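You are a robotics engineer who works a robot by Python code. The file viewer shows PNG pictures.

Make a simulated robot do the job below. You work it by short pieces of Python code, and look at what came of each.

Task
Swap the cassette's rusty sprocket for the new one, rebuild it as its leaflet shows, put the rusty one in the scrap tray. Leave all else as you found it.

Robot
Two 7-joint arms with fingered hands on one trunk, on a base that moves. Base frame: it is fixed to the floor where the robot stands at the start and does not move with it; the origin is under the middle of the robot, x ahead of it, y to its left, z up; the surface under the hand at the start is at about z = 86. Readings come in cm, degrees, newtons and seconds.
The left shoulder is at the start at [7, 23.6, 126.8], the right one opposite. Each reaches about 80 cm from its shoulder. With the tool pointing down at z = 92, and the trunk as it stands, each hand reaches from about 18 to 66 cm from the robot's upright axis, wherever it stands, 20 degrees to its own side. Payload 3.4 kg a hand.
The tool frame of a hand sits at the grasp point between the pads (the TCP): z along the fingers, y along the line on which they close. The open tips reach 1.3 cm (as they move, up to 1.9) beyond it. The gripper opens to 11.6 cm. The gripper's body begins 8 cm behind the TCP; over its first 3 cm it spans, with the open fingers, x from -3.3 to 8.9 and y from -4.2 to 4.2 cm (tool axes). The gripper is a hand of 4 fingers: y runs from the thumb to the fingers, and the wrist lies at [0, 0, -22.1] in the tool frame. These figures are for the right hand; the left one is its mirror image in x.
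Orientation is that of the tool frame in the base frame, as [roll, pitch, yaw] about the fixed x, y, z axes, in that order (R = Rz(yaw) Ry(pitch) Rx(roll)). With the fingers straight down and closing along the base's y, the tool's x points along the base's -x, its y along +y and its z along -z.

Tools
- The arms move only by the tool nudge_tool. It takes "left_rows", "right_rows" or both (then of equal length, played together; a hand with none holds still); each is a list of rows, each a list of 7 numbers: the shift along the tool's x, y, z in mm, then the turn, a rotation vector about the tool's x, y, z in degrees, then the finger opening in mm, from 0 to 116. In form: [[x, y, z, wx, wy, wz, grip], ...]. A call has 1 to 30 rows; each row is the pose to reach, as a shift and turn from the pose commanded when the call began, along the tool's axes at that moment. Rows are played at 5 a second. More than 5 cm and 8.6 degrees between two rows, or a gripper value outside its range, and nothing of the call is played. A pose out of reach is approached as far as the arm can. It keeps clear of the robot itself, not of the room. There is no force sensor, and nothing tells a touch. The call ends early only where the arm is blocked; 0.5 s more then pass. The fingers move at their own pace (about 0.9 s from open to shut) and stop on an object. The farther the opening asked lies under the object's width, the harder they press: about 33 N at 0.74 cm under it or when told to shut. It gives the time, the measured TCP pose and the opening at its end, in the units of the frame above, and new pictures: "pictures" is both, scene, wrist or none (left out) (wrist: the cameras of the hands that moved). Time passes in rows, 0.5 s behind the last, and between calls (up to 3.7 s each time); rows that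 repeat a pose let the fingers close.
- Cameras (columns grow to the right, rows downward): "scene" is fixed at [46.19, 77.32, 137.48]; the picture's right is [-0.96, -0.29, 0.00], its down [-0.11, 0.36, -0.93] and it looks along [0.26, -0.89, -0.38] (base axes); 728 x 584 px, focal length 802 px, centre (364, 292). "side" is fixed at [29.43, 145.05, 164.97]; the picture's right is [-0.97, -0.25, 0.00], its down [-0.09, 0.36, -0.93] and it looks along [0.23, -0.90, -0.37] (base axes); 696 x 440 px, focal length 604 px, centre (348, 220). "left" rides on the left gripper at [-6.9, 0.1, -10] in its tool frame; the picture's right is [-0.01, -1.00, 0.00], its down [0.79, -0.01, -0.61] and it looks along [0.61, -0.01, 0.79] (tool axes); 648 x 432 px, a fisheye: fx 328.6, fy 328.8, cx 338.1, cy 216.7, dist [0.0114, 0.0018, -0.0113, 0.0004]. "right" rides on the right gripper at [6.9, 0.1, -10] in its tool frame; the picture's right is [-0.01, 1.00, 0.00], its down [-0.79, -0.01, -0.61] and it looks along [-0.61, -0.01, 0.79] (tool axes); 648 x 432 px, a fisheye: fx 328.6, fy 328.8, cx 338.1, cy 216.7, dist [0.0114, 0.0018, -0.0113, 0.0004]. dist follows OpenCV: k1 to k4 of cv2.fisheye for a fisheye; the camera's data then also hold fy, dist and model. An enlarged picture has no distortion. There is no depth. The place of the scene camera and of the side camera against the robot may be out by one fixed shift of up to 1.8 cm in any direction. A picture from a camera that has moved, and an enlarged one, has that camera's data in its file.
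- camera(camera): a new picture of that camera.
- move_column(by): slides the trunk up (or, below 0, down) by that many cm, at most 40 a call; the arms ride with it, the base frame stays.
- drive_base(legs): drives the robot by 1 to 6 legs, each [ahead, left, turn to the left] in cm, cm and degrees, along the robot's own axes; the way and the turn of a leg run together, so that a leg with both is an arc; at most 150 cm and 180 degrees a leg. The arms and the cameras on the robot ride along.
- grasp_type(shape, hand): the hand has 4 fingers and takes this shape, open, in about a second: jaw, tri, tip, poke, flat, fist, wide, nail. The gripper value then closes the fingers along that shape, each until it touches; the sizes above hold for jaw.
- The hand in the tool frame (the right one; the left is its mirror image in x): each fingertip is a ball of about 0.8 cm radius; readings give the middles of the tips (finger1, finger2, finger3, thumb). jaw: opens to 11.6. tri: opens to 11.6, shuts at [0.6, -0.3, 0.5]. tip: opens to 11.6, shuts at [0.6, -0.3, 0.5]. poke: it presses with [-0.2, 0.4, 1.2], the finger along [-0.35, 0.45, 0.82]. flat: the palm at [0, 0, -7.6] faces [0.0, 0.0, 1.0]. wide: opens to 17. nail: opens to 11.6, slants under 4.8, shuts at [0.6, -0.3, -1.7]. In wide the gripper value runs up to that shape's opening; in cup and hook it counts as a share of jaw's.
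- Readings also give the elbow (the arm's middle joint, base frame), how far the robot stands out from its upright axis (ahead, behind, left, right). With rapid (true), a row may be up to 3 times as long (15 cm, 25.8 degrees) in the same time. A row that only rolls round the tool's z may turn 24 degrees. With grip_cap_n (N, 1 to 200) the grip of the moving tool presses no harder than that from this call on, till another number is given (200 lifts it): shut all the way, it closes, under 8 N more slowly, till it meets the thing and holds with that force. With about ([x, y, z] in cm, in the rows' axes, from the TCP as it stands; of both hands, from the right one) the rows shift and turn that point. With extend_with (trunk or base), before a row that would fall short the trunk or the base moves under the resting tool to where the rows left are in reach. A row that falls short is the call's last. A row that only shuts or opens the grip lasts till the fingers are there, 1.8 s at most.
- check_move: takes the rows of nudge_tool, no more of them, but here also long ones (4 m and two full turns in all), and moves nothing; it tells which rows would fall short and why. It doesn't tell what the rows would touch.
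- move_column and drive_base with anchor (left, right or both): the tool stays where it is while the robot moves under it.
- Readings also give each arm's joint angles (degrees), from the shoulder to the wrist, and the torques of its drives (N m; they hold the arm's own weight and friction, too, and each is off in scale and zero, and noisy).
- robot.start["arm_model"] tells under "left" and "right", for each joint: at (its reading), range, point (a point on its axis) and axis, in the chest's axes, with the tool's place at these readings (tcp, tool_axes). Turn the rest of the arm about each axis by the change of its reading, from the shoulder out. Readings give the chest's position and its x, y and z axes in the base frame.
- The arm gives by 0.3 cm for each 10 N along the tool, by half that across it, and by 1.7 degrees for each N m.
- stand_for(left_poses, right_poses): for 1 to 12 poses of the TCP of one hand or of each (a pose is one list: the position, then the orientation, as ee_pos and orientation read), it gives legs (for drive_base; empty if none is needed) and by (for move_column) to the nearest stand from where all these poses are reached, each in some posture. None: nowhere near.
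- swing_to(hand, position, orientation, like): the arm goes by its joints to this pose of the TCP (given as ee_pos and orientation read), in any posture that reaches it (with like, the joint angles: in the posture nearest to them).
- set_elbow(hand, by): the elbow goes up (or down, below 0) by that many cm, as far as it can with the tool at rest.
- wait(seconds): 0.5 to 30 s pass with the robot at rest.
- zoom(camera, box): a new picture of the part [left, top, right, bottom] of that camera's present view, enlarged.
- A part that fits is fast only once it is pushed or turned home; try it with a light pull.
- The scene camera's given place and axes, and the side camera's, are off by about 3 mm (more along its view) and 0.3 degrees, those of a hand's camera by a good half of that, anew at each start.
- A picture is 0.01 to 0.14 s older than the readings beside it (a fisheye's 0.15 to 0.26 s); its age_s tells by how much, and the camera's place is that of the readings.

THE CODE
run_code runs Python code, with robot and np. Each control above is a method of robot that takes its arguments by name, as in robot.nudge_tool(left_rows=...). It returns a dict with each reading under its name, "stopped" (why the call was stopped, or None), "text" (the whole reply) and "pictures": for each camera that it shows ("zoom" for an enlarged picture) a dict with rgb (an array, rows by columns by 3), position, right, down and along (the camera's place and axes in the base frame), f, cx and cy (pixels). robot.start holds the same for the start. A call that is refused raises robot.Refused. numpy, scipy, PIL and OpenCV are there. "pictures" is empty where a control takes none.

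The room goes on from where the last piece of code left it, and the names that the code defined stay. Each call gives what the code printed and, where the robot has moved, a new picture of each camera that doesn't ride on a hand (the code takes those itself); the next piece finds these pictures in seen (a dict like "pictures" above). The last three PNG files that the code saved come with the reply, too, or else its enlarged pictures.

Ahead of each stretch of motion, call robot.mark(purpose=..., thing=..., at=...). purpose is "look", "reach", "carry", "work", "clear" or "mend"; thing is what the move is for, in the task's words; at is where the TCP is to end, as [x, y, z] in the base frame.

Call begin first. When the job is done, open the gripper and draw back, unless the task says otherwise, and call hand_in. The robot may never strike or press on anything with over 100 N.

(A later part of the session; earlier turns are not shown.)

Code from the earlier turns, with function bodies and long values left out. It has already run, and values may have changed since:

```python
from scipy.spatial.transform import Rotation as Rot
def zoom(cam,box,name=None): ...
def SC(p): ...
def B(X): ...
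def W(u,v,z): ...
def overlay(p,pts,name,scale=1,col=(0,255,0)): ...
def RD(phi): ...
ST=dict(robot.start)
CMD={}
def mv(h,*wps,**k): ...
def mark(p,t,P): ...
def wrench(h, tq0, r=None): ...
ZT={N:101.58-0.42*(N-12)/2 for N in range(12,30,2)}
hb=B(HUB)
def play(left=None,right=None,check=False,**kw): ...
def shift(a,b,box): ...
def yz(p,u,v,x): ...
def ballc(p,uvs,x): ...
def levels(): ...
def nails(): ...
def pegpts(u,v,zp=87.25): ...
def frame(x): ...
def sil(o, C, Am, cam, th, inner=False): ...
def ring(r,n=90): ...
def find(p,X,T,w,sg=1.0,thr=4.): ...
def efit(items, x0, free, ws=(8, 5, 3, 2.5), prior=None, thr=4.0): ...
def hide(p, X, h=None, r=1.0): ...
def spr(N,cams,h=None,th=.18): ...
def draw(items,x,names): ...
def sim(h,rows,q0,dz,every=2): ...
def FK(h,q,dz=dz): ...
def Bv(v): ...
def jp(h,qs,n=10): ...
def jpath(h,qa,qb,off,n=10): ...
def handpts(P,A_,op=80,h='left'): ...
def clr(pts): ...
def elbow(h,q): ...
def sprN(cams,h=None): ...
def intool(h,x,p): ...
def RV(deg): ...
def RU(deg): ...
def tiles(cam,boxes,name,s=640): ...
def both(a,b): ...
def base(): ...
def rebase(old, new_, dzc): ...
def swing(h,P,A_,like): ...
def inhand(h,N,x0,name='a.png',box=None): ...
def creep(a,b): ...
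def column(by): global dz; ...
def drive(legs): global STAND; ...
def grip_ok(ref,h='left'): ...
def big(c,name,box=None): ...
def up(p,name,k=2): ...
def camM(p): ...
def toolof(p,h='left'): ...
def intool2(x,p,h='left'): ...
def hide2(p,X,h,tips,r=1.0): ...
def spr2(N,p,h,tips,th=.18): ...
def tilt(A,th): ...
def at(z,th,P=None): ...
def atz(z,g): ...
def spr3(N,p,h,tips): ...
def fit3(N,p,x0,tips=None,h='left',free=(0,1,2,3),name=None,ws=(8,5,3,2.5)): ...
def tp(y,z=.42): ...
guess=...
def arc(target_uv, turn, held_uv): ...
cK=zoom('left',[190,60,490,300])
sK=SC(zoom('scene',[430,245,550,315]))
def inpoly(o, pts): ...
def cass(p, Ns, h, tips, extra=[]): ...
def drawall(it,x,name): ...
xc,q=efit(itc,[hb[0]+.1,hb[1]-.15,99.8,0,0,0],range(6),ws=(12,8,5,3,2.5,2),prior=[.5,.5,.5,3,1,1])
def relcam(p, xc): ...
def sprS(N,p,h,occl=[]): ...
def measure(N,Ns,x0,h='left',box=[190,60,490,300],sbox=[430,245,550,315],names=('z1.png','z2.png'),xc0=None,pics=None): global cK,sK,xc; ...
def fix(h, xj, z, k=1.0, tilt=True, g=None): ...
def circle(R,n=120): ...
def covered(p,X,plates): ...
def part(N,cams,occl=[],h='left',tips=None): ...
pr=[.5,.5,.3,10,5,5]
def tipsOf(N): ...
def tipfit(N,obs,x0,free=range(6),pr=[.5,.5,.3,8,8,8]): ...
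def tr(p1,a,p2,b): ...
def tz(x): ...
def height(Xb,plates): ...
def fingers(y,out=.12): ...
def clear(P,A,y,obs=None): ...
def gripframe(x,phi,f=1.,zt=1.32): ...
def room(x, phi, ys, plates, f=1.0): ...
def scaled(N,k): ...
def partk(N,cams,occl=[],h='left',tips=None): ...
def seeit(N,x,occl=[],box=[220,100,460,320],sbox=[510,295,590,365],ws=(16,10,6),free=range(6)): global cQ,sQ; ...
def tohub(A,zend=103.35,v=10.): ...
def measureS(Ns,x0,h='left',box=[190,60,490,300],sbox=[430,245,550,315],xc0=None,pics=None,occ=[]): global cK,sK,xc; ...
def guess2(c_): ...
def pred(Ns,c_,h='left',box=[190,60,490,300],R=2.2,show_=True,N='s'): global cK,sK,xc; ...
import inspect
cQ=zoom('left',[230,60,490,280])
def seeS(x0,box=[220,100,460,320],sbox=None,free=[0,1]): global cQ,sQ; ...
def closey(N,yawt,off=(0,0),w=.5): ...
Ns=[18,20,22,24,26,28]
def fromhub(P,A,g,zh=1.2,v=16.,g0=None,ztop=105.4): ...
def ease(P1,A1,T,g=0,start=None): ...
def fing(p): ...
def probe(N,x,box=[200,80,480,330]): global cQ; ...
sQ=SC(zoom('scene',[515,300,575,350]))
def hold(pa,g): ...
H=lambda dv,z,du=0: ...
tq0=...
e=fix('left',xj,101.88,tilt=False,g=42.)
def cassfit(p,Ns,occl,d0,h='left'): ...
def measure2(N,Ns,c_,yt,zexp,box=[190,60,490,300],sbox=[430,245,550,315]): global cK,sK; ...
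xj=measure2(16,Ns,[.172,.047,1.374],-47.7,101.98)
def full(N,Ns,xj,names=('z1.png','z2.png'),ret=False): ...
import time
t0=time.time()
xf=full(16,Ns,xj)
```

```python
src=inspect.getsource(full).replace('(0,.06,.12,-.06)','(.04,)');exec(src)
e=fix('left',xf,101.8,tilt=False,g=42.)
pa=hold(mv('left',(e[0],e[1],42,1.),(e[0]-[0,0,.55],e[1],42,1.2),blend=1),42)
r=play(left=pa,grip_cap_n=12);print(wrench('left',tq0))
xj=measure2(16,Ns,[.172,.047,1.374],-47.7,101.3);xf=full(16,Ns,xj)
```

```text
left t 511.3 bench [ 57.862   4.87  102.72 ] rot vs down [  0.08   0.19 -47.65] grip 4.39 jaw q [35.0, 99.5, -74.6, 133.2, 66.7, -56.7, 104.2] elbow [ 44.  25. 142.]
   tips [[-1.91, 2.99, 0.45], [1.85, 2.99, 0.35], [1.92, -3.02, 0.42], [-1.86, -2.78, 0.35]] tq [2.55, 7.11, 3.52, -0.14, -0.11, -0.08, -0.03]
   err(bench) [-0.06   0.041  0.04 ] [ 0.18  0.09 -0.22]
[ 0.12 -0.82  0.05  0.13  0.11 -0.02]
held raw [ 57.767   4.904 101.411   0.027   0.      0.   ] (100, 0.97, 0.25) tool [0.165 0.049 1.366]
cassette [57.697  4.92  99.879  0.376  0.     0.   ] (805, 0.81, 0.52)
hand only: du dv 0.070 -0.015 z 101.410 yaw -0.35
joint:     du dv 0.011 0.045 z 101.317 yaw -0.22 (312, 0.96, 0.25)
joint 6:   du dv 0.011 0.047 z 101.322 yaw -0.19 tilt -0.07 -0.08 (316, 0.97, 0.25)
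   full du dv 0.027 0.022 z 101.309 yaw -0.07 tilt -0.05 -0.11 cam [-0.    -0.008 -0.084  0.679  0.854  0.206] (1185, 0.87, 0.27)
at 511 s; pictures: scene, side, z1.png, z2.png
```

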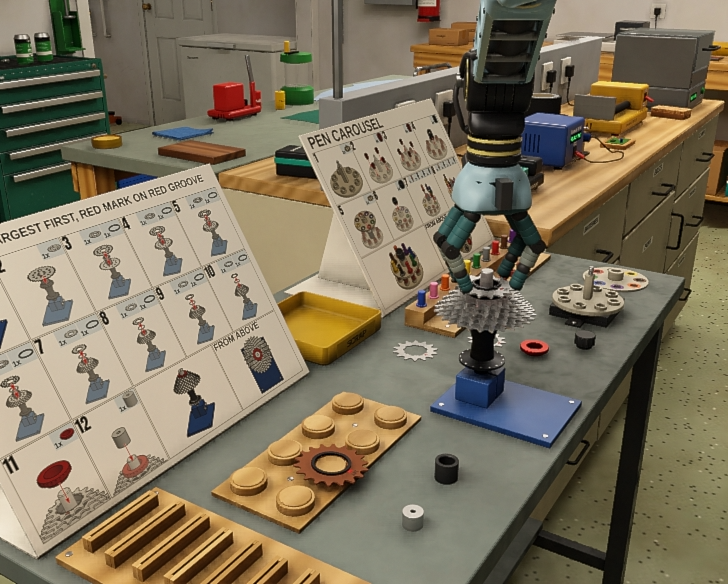

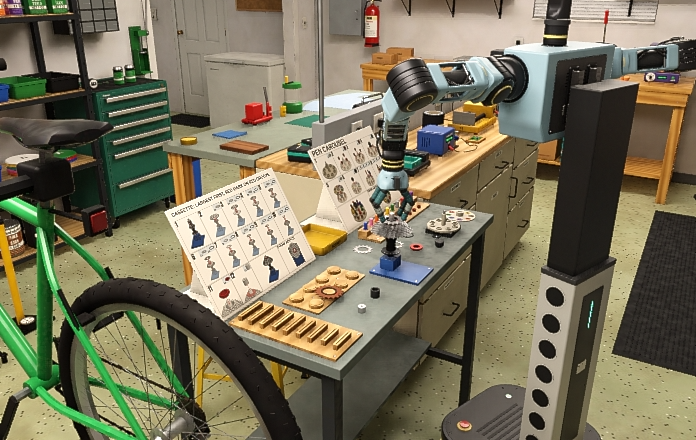

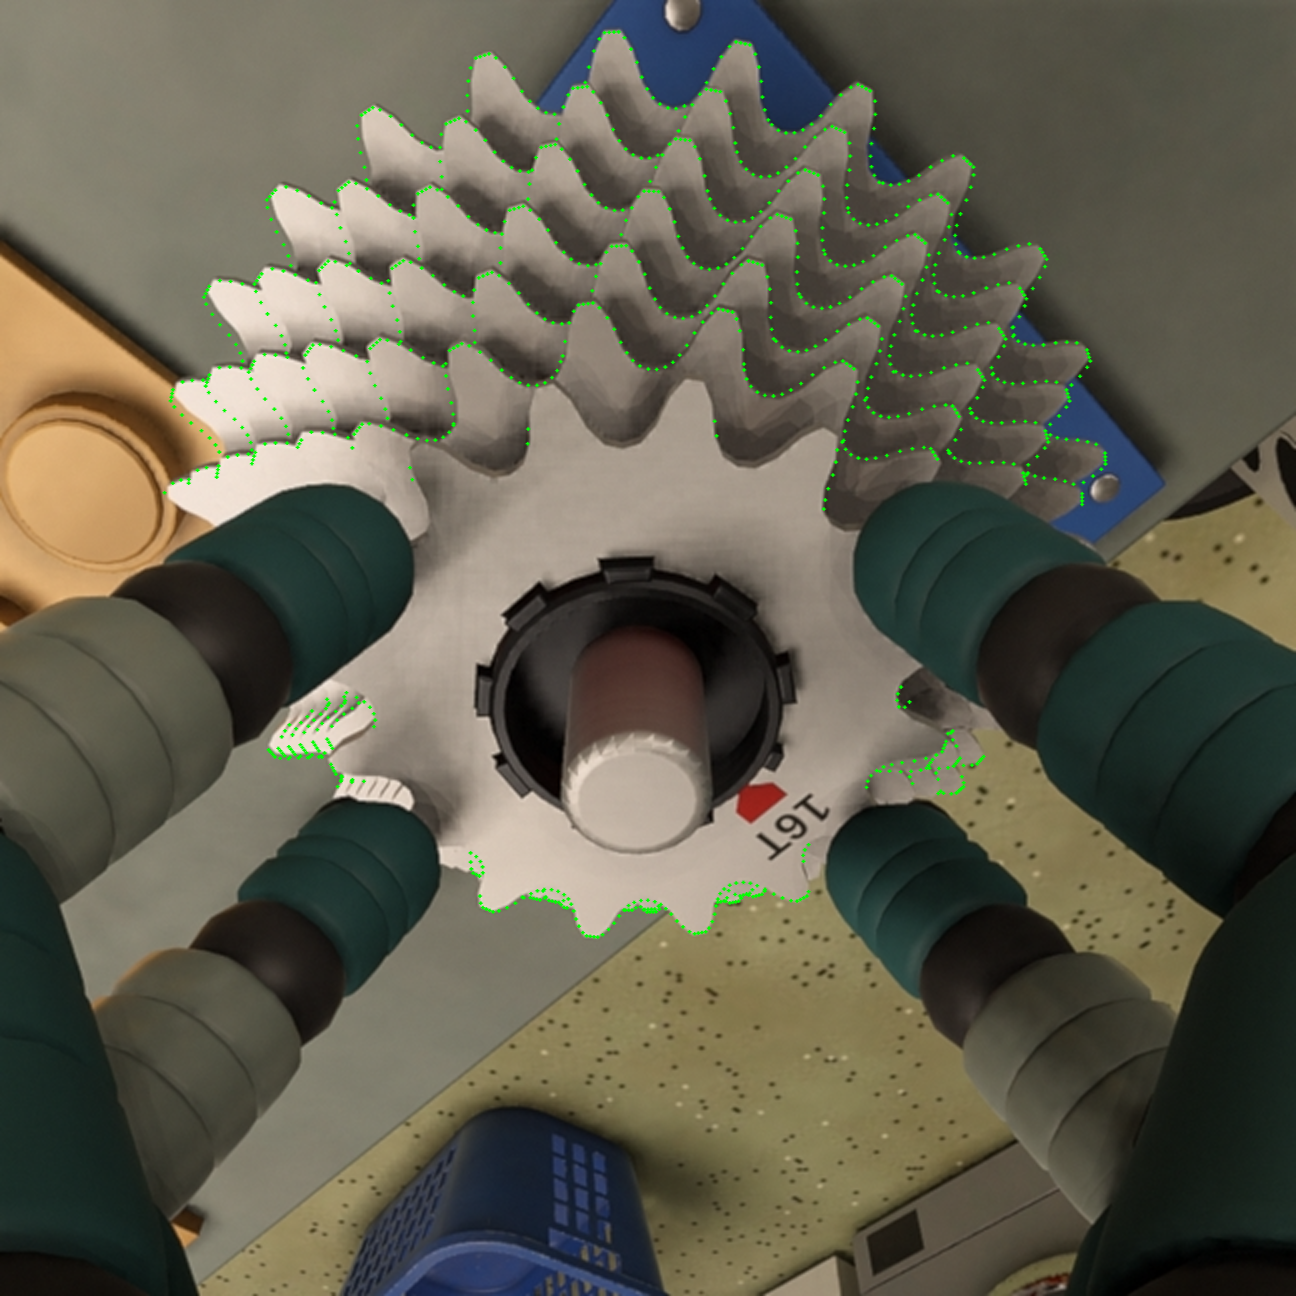

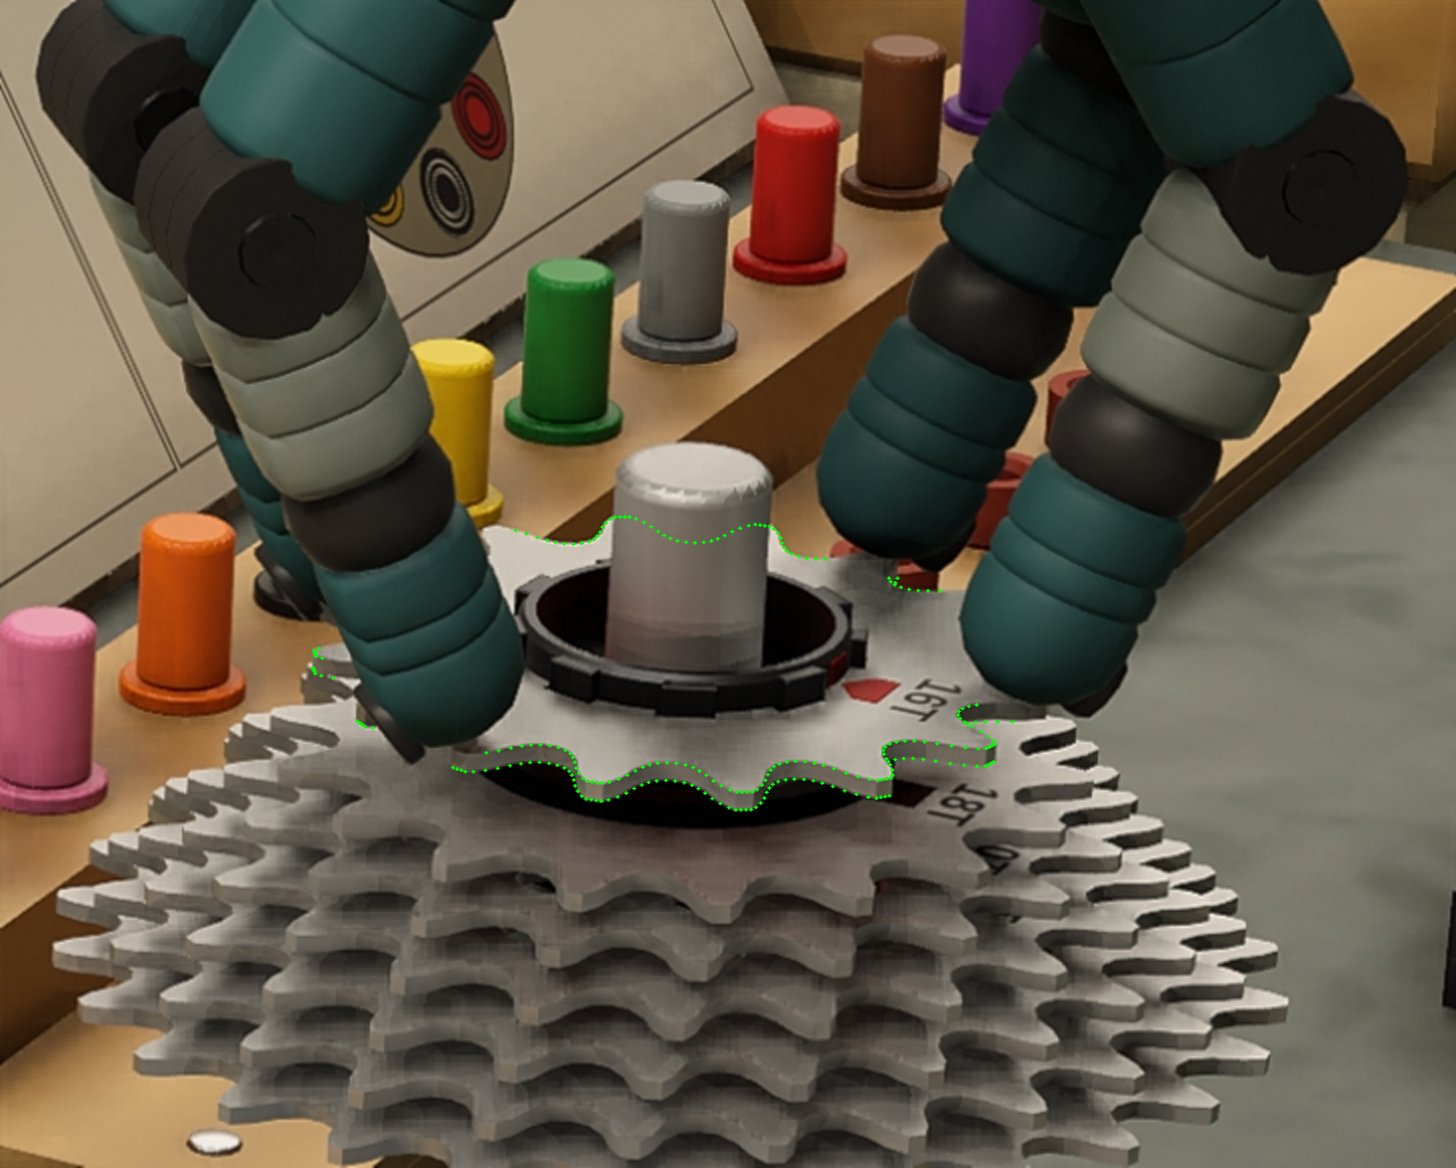

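```python
c=CMD['left'];P=c[0]+W(-.02,-.02,-.80)
r=play(left=hold(mv('left',(P,c[1],42,1.5),blend=1),42),grip_cap_n=12);print(wrench('left',tq0))
mark('clear','16T sprocket',P+[0,0,3.5])
r=play(left=[[P+[0,0,.1],c[1],48],[P+[0,0,.3],c[1],52]],grip_cap_n=12)
xj=measure2(16,Ns,[.172,.047,1.45],-47.7,100.72);xf=full(16,Ns,xj)
```

```text
left t 512.3 bench [ 57.878   4.812 102.07 ] rot vs down [  0.19  -0.08 -47.75] grip 4.39 jaw q [34.4, 98.3, -75.0, 132.3, 65.5, -56.4, 104.9] elbow [ 44.  25. 142.]
   tips [[-1.91, 2.99, 0.45], [1.85, 2.99, 0.35], [1.92, -3.02, 0.42], [-1.86, -2.78, 0.35]] tq [0.72, 5.11, 2.42, 0.06, 0.04, 0.14, 0.04]
   err(bench) [-0.024  0.003  0.19 ] [ 0.09 -0.18 -0.32]
[ 0.56 -3.2  -7.68  0.32  0.14  0.03]
left t 513.8 bench [ 57.906   4.789 102.15 ] rot vs down [  0.09  -0.04 -47.75] grip 5.37 jaw q [34.4, 98.5, -74.9, 132.6, 65.7, -56.4, 104.8] elbow [ 44.  26. 142.]
   tips [[-1.83, 3.47, 0.52], [1.95, 3.6, 0.46], [1.89, -3.59, 0.48], [-1.92, -3.36, 0.53]] tq [3.0, 7.88, 4.0, -0.07, -0.15, -0.03, -0.05]
   err(bench) [ 0.003 -0.021 -0.03 ] [ 0.05 -0.09 -0.32]
held raw [ 57.771   4.926 100.778   0.079   0.      0.   ] (102, 0.95, 0.25) tool [0.233 0.082 1.349]
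cassette [57.768  4.965 99.899  0.252  0.     0.   ] (874, 0.86, 0.48)
hand only: du dv 0.002 -0.039 z 100.757 yaw -0.17
joint:     du dv -0.006 -0.034 z 100.751 yaw -0.10 (334, 0.97, 0.25)
joint 6:   du dv -0.006 -0.034 z 100.750 yaw -0.08 tilt 0.09 -0.05 (342, 0.97, 0.25)
   full du dv 0.008 -0.062 z 100.735 yaw -0.05 tilt 0.12 -0.02 cam [ 0.001 -0.008 -0.066  0.599  0.55   0.076] (1268, 0.88, 0.39)
at 514 s; pictures: scene, side, z1.png, z2.png
```

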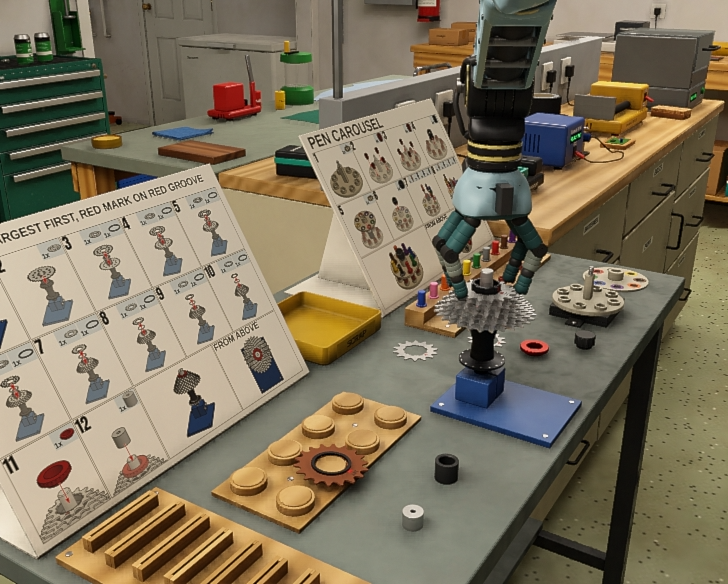

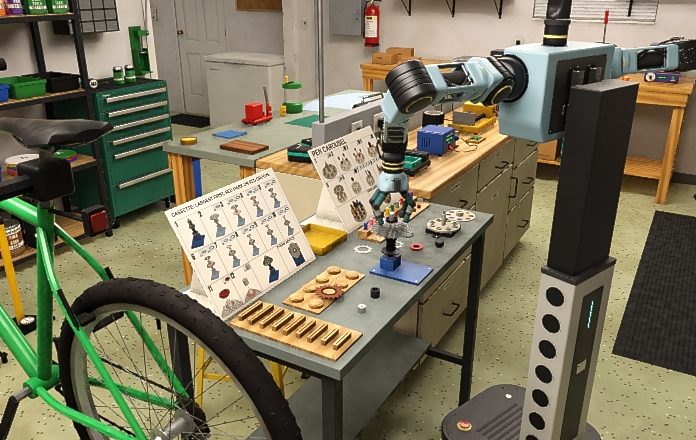

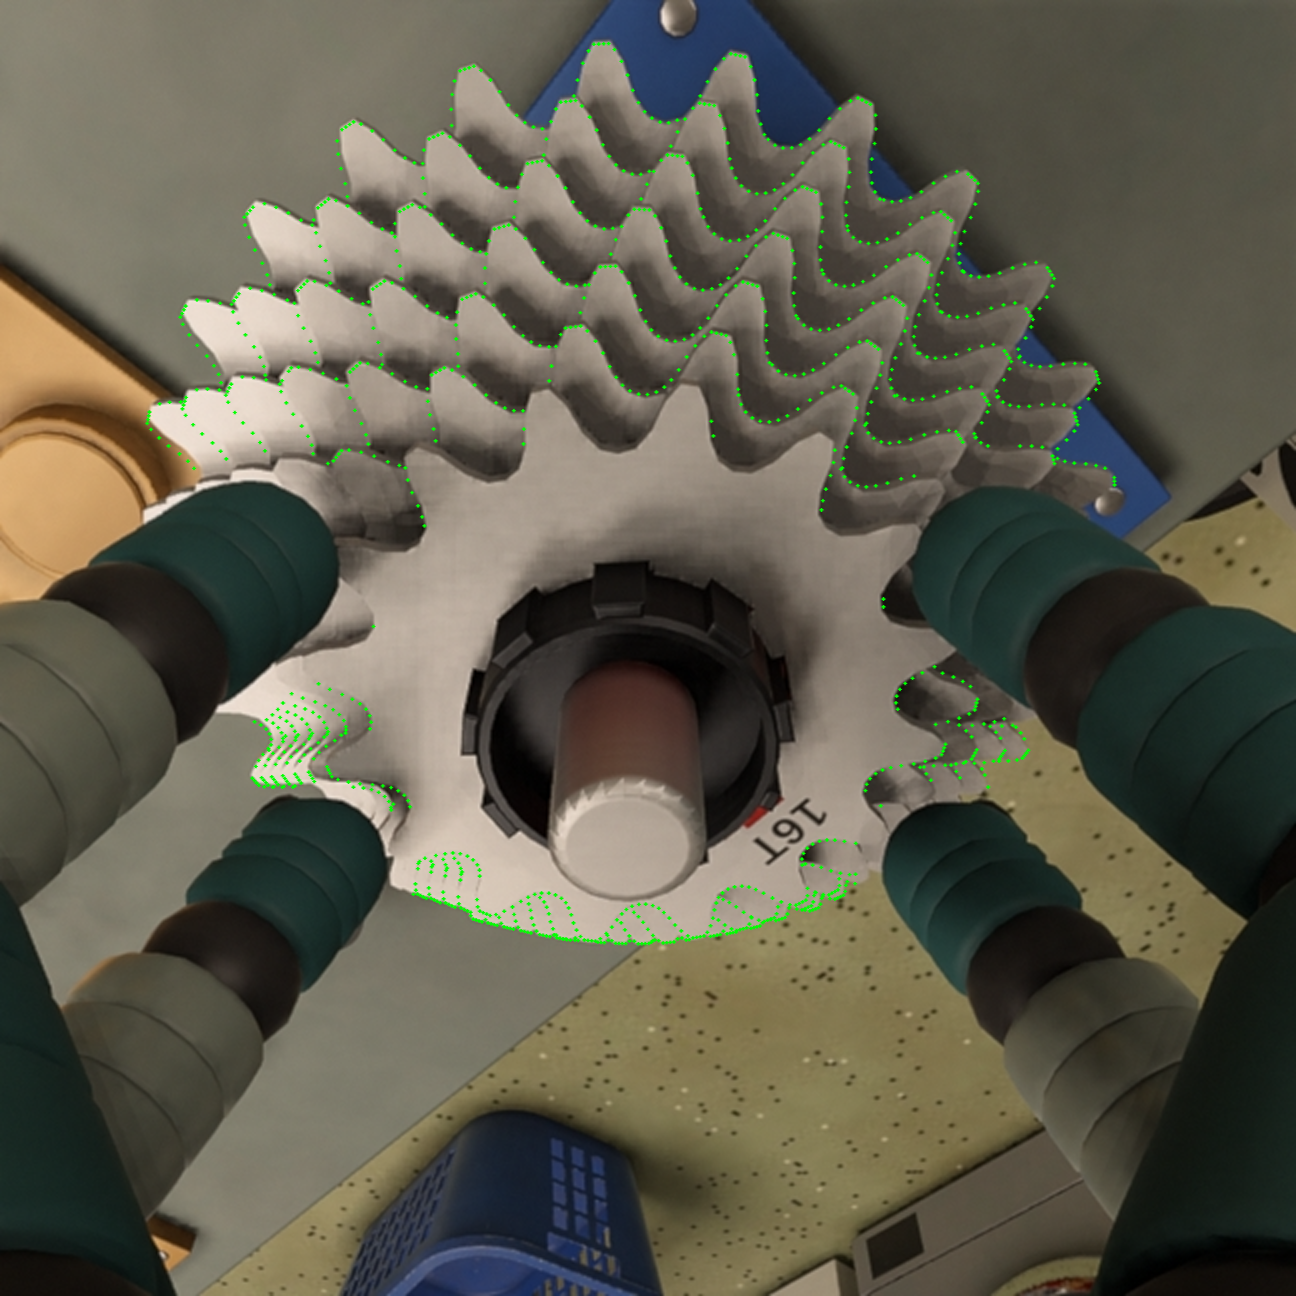

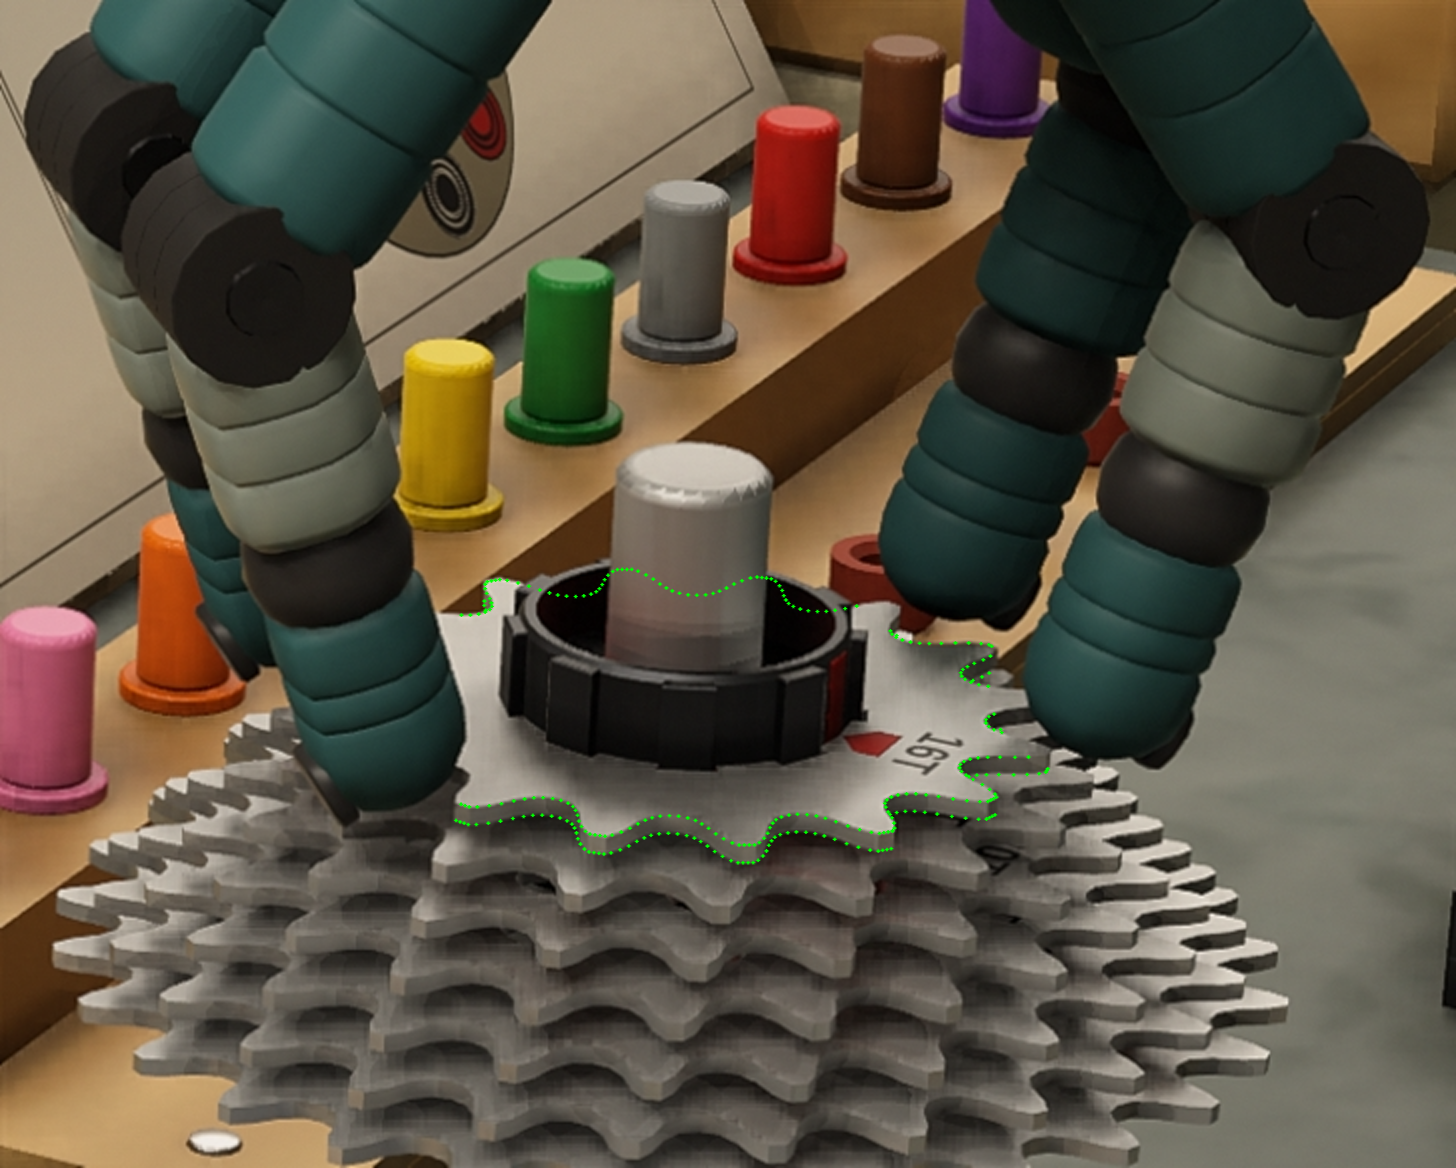

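```python
Ns=[16,18,20,22,24,26,28]
A=RD(275);Ph=W(64.38,-20.45,88.6)
pa=fromhub(Ph,A,21)
print(len(pa),play(left=pa,check=True)[:60],[min(clear(q[0],q[1],q[2]/20+.8).values()) for q in pa])
mark('reach','spacer',Ph-[0,0,1.3])
r=play(left=pa,grip_cap_n=12);tq0=np.array(ST['left_joint torques'])
xA,c_=seeS([64.4,-20.5,86.05,0,0,0],free=[0,1,2])
```

```text
17 every row is in reach
left fingertips at the last pose, as n [0.23, 1.21, 2.43, 3.13, 3.14, 2.45, 2.38, 4.42, 6.94, 9.38, 8.76, 7.42, 5.18, 3.71, 3.1, 2.69, 2.57]
left t 518.3 bench [ 64.326 -20.558  88.63 ] rot vs down [  0.16   0.01 -85.15] grip 2.06 jaw q [42.5, 34.2, -81.1, 85.9, 51.2, -69.6, 80.6] elbow [ 55.   6. 123.]
   tips [[-1.85, 1.83, 0.41], [1.92, 1.92, 0.51], [1.91, -1.87, 0.54], [-1.89, -1.84, 0.51]] tq [9.45, 2.07, 4.41, 1.99, 0.01, -0.15, -0.05]
   err(bench) [-0.054 -0.108  0.03 ] [ 0.08 -0.12 -0.15]
[ 64.137 -20.304  85.906   0.      0.      0.   ] (74, 0.62, 0.69) tool [ 0.188 -0.158  2.759]
at 518 s; pictures: scene, side, z1.png
```

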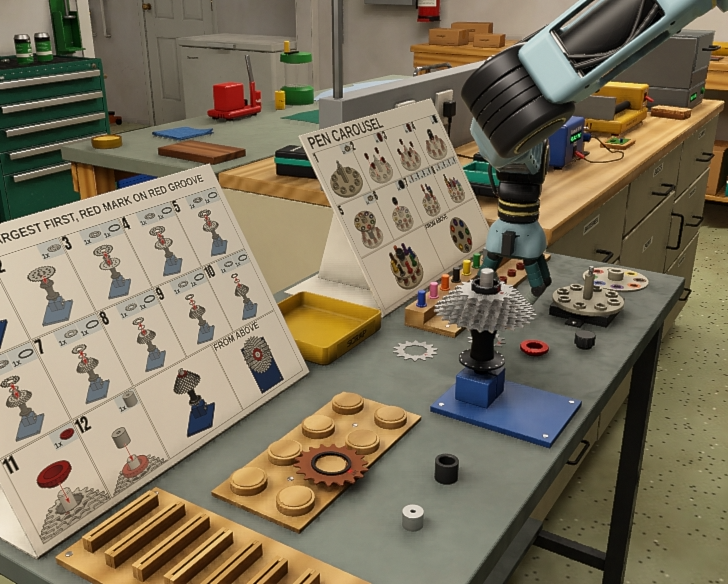

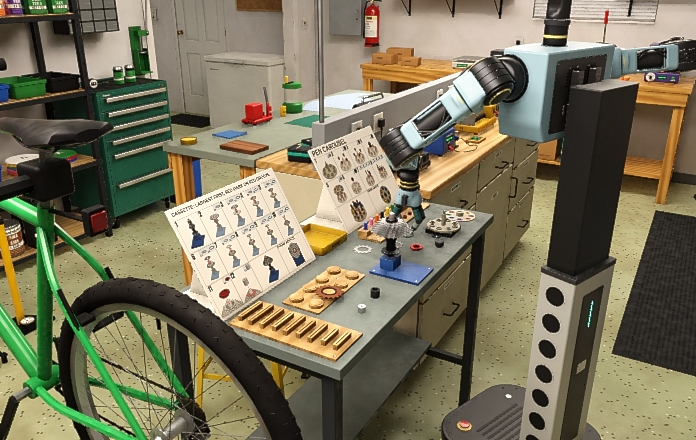

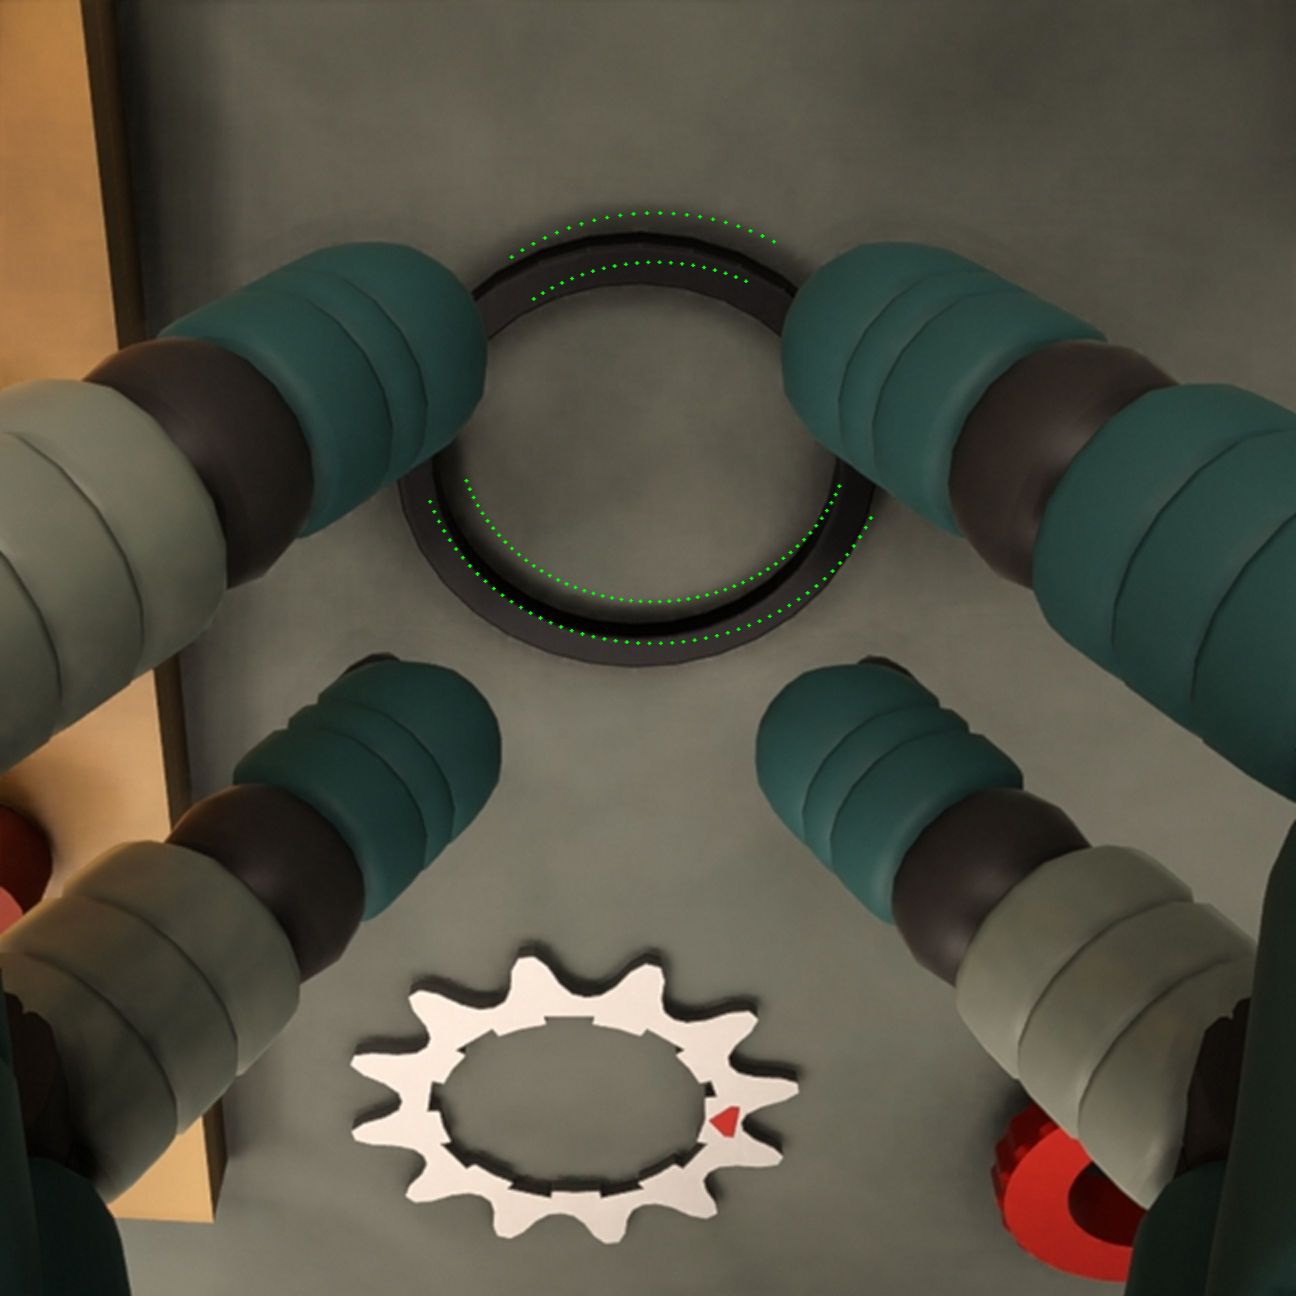

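```python
def seeS(x0,box=[220,100,460,320],sbox=None,free=[0,1,2],rng=(-.3,-.15,0,.15,.3)):
    global cQ,sQ
    cQ=zoom('left',box);cQ['hand']=True;it=part('s',[cQ]);best=None
    for du in rng:
        for dv in rng:
            x,q=efit(it,np.array(x0)+[du,dv,0,0,0,0],[0,1],ws=(6,4),prior=pr)
            if best is None or q[0]*q[1]>best[1][0]*best[1][1]: best=(x,q)
    x,q=best;x,q=efit(it,x,free,ws=(5,4,3,2.5),prior=pr);c_=intool2(x,cQ)[0];print(x.round(3),q,'tool',c_.round(3));draw(it,x,['z1.png'])
    if sbox: sQ=SC(zoom('scene',sbox));up(sQ,'z2.png')
    return x,c_
xA,c_=seeS([64.3,-20.25,86.1,0,0,0])
```

```text
[ 64.293 -20.247  86.238   0.      0.      0.   ] (141, 0.91, 0.49) tool [0.231 0.004 2.428]
at 518 s; pictures: z1.png
```

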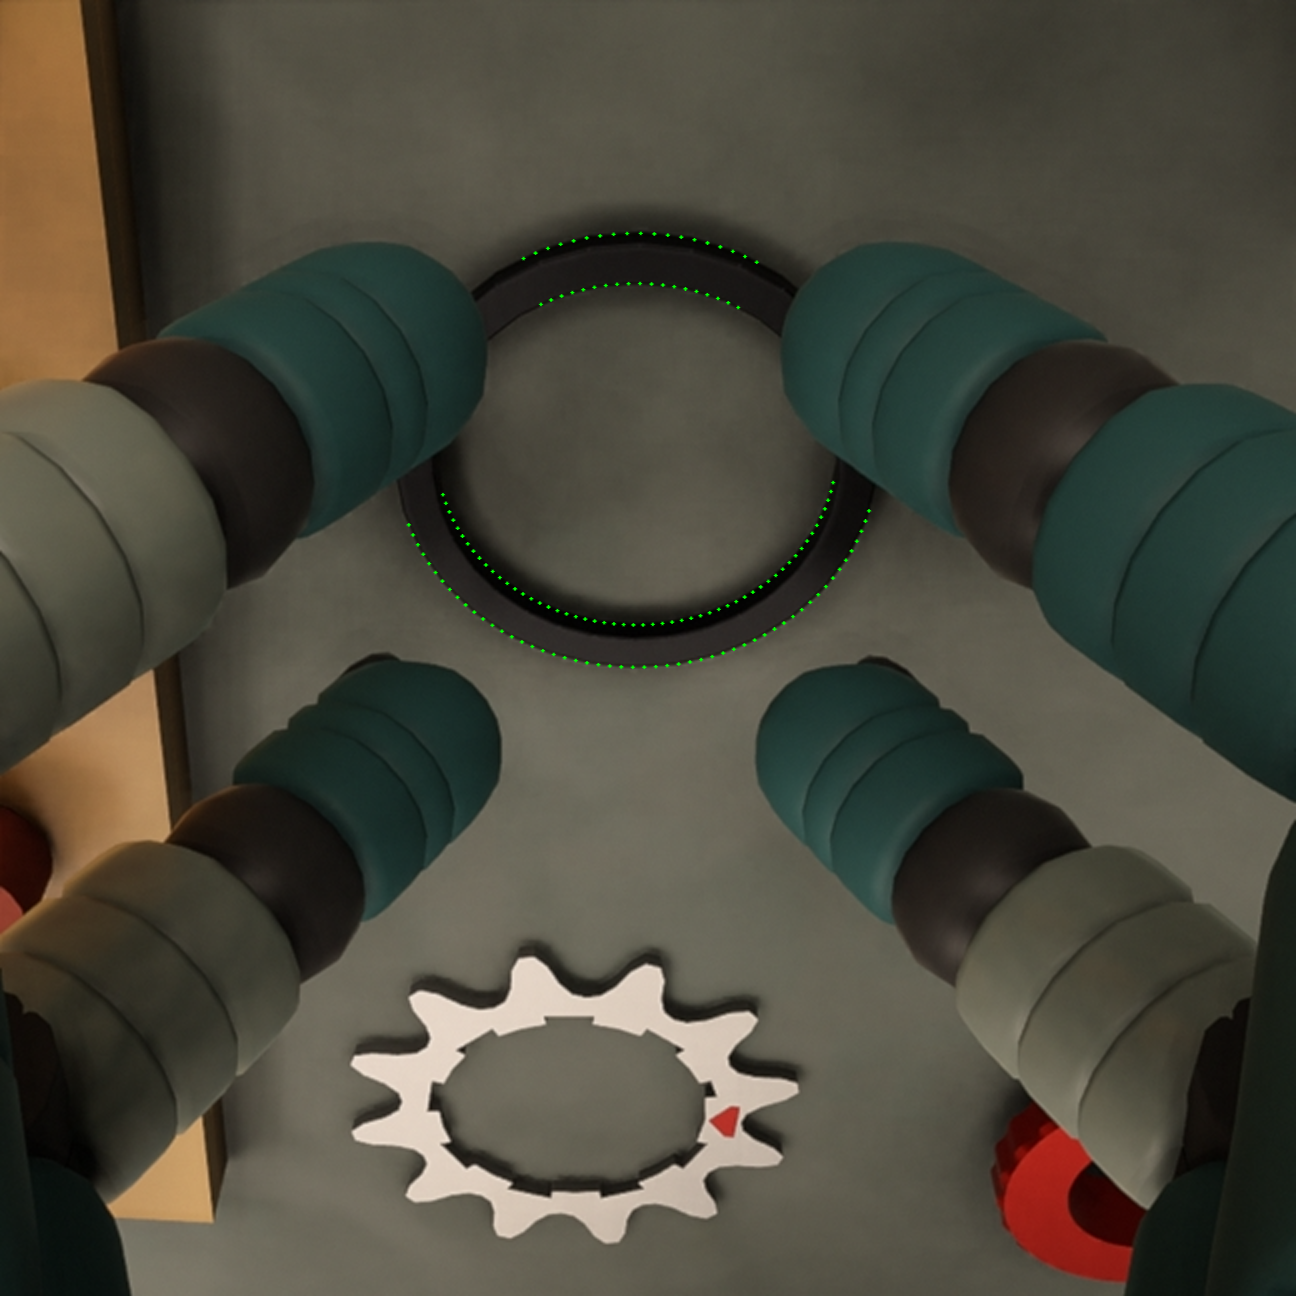

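```python
c=CMD['left'];A=c[1];Pg=c[0]+A@[.22,0,0];Pg[2]=87.2
r=play(left=hold(mv('left',(Pg+[0,0,.7],A,21,3),(Pg,A,21,2),blend=2),21),grip_cap_n=12);print(wrench('left',tq0))
xA,c_=seeS(guess2([.07,0,1.29])+[0,0,0],rng=(-.12,0,.12))
if abs(c_[0]-.07)<.13 and abs(c_[1])<.13:
    r=play(left=[[Pg,A,g] for g in (15,15,15)],grip_cap_n=12)
    mark('carry','spacer',W(hb[0],hb[1],102.6))
    r=play(left=ease(Pg+[0,0,1.6],A,.8,15),grip_cap_n=12)
    xA,c_=seeS(guess2([.07,0,1.29])+[0,0,0],rng=(-.12,0,.12))
```

```text
left t 519.4 bench [ 64.233 -20.262  87.34 ] rot vs down [  0.24  -0.07 -85.15] grip 2.07 jaw q [41.6, 33.2, -81.3, 83.3, 50.8, -67.9, 79.6] elbow [ 55.   6. 122.]
   tips [[-1.85, 1.83, 0.41], [1.92, 1.92, 0.51], [1.94, -1.94, 0.5], [-1.89, -1.84, 0.51]] tq [8.16, 0.9, 3.57, 0.63, -0.03, 0.17, 0.01]
   err(bench) [-0.128 -0.031  0.14 ] [ 0.06 -0.22 -0.15]
[ 2.23 -2.11 -7.11  0.19  0.19  0.06]
[ 64.386 -20.268  86.084   0.      0.      0.   ] (111, 0.86, 0.41) tool [-0.032 -0.014  1.307]
left t 520.4 bench [ 64.377 -20.222  87.4  ] rot vs down [  0.24  -0.07 -85.15] grip 1.92 jaw q [41.6, 33.2, -81.4, 83.2, 50.6, -67.8, 79.7] elbow [ 55.   6. 122.]
   tips [[-1.9, 1.53, 0.26], [1.89, 1.5, 0.43], [1.93, -1.57, 0.41], [-1.88, -1.51, 0.24]] tq [7.66, 1.0, 3.86, 1.03, 0.06, -0.02, 0.01]
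   err(bench) [0.017 0.009 0.2  ] [ 0.06 -0.22 -0.15]
left t 521.6 bench [ 64.281 -20.249  88.72 ] rot vs down [  0.24  -0.07 -85.15] grip 1.9 jaw q [42.2, 34.7, -80.7, 86.5, 51.0, -69.8, 80.5] elbow [ 55.   6. 123.]
   tips [[-1.9, 1.53, 0.26], [1.86, 1.38, 0.41], [1.93, -1.57, 0.41], [-1.88, -1.51, 0.24]] tq [9.78, 2.39, 4.55, 1.66, -0.06, -0.17, -0.04]
   err(bench) [-0.08  -0.018 -0.08 ] [ 0.06 -0.22 -0.15]
[ 64.292 -20.273  87.487   0.      0.      0.   ] (94, 0.97, 0.36) tool [0.032 0.039 1.241]
at 522 s; pictures: scene, side, z1.png
```

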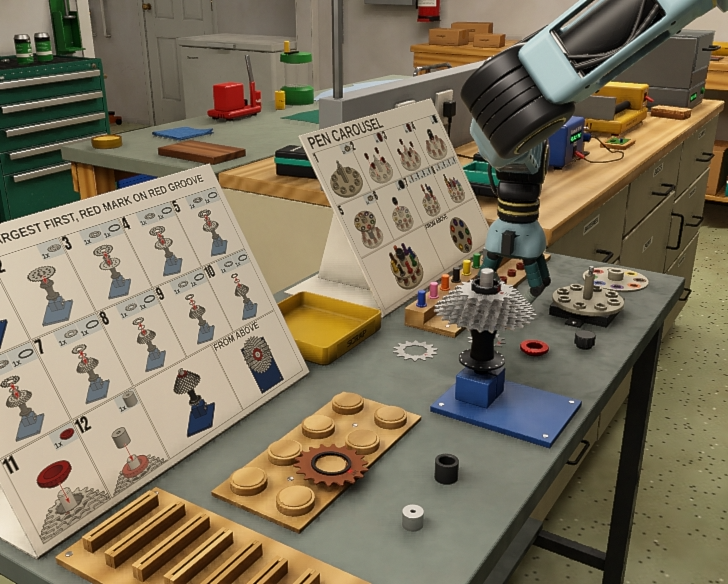

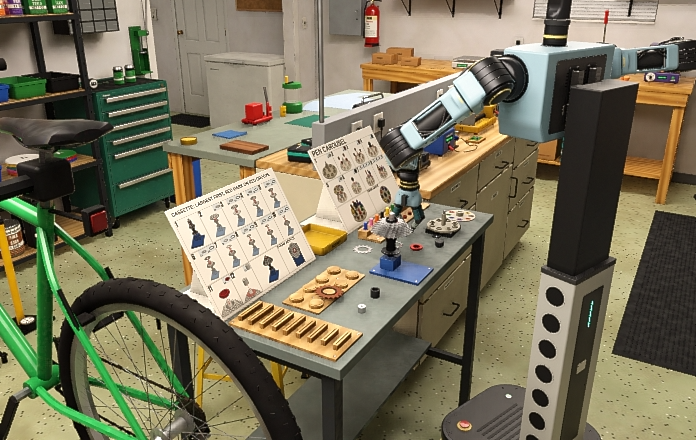

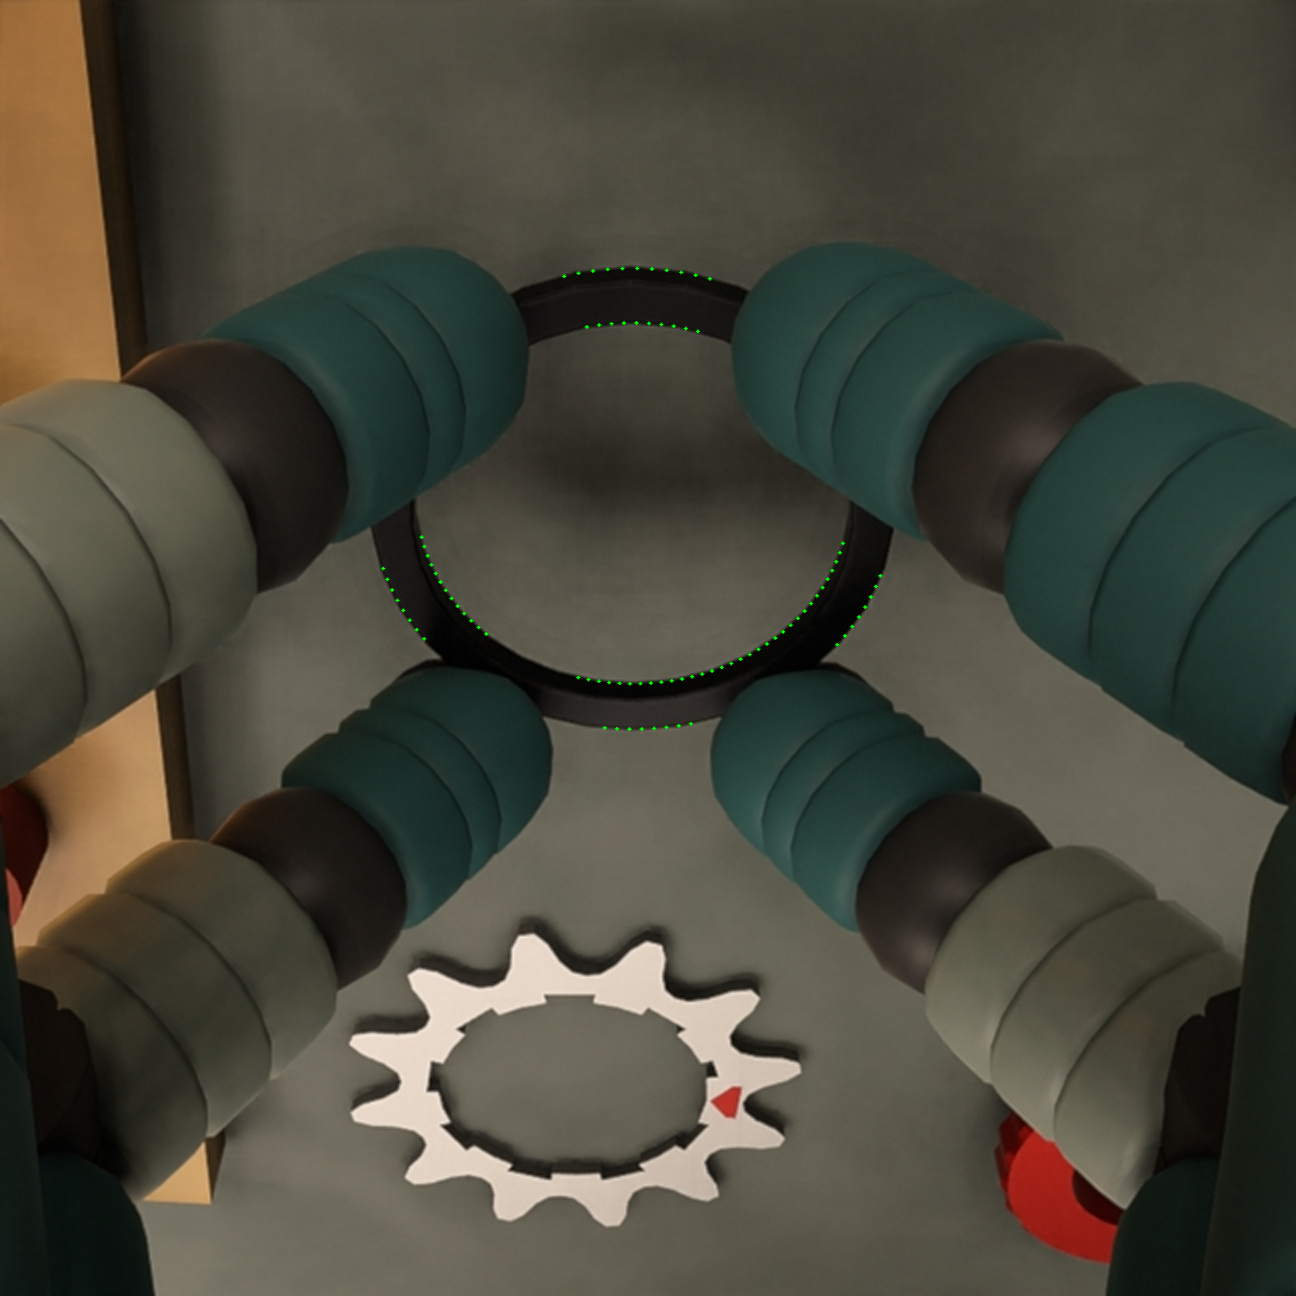

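```python
cA=c_.copy();A=CMD['left'][1]
pa=hold(tohub(A,zend=103.35,v=9),15)
print(len(pa),play(left=pa,check=True)[:60],min(clear(q[0],q[1],1.5)['cass'] for q in pa))
r=play(left=pa,grip_cap_n=12);tq0=np.array(ST['left_joint torques'])
def measS(Ns,c_,zexp,box=[190,60,490,300],sbox=[450,255,530,315]):
    global cK,sK,xc
    cK=zoom('left',box);sK=SC(zoom('scene',sbox));cK['hand']=True
    P_,A_=toolof(cK);x=np.r_[B(P_+A_@np.array(c_)),0,0,0]
    xc,q=cassfit(cK,Ns,[(2.2,)+frame(x)],x[:3]-[hb[0],hb[1],zexp])
    xr=x.copy();xr[:3]+=np.array([hb[0],hb[1],ZT[20]-.022])-xc[:3];print('pred',(xr[:3]-[hb[0],hb[1],0]).round(3),q)
    return xr
xr=measS(Ns,cA,102.08);xf=full('s',Ns,xr)
```

```text
26 every row is in reach
left fingertips at the last pose, as n 1.05
left t 527.2 bench [ 57.836   4.966 103.36 ] rot vs down [  0.24  -0.07 -85.15] grip 1.89 jaw q [38.3, 100.6, -77.2, 134.2, 67.2, -57.1, 66.3] elbow [ 44.  26. 143.]
   tips [[-1.9, 1.53, 0.26], [1.86, 1.38, 0.41], [1.93, -1.57, 0.41], [-1.88, -1.51, 0.24]] tq [1.58, 7.29, 3.81, -0.33, 0.02, -0.03, -0.07]
   err(bench) [0.024 0.1   0.01 ] [ 0.06 -0.22 -0.15]
pred [ -0.025  -0.03  101.884] (1007, 0.87, 0.45)
   full du dv 0.020 0.005 z 101.812 yaw -0.05 tilt 0.55 1.98 cam [ 0.025 -0.015  0.038  0.791  0.637  0.059] (1158, 0.87, 0.44)
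at 527 s; pictures: scene, side, z1.png, z2.png
```

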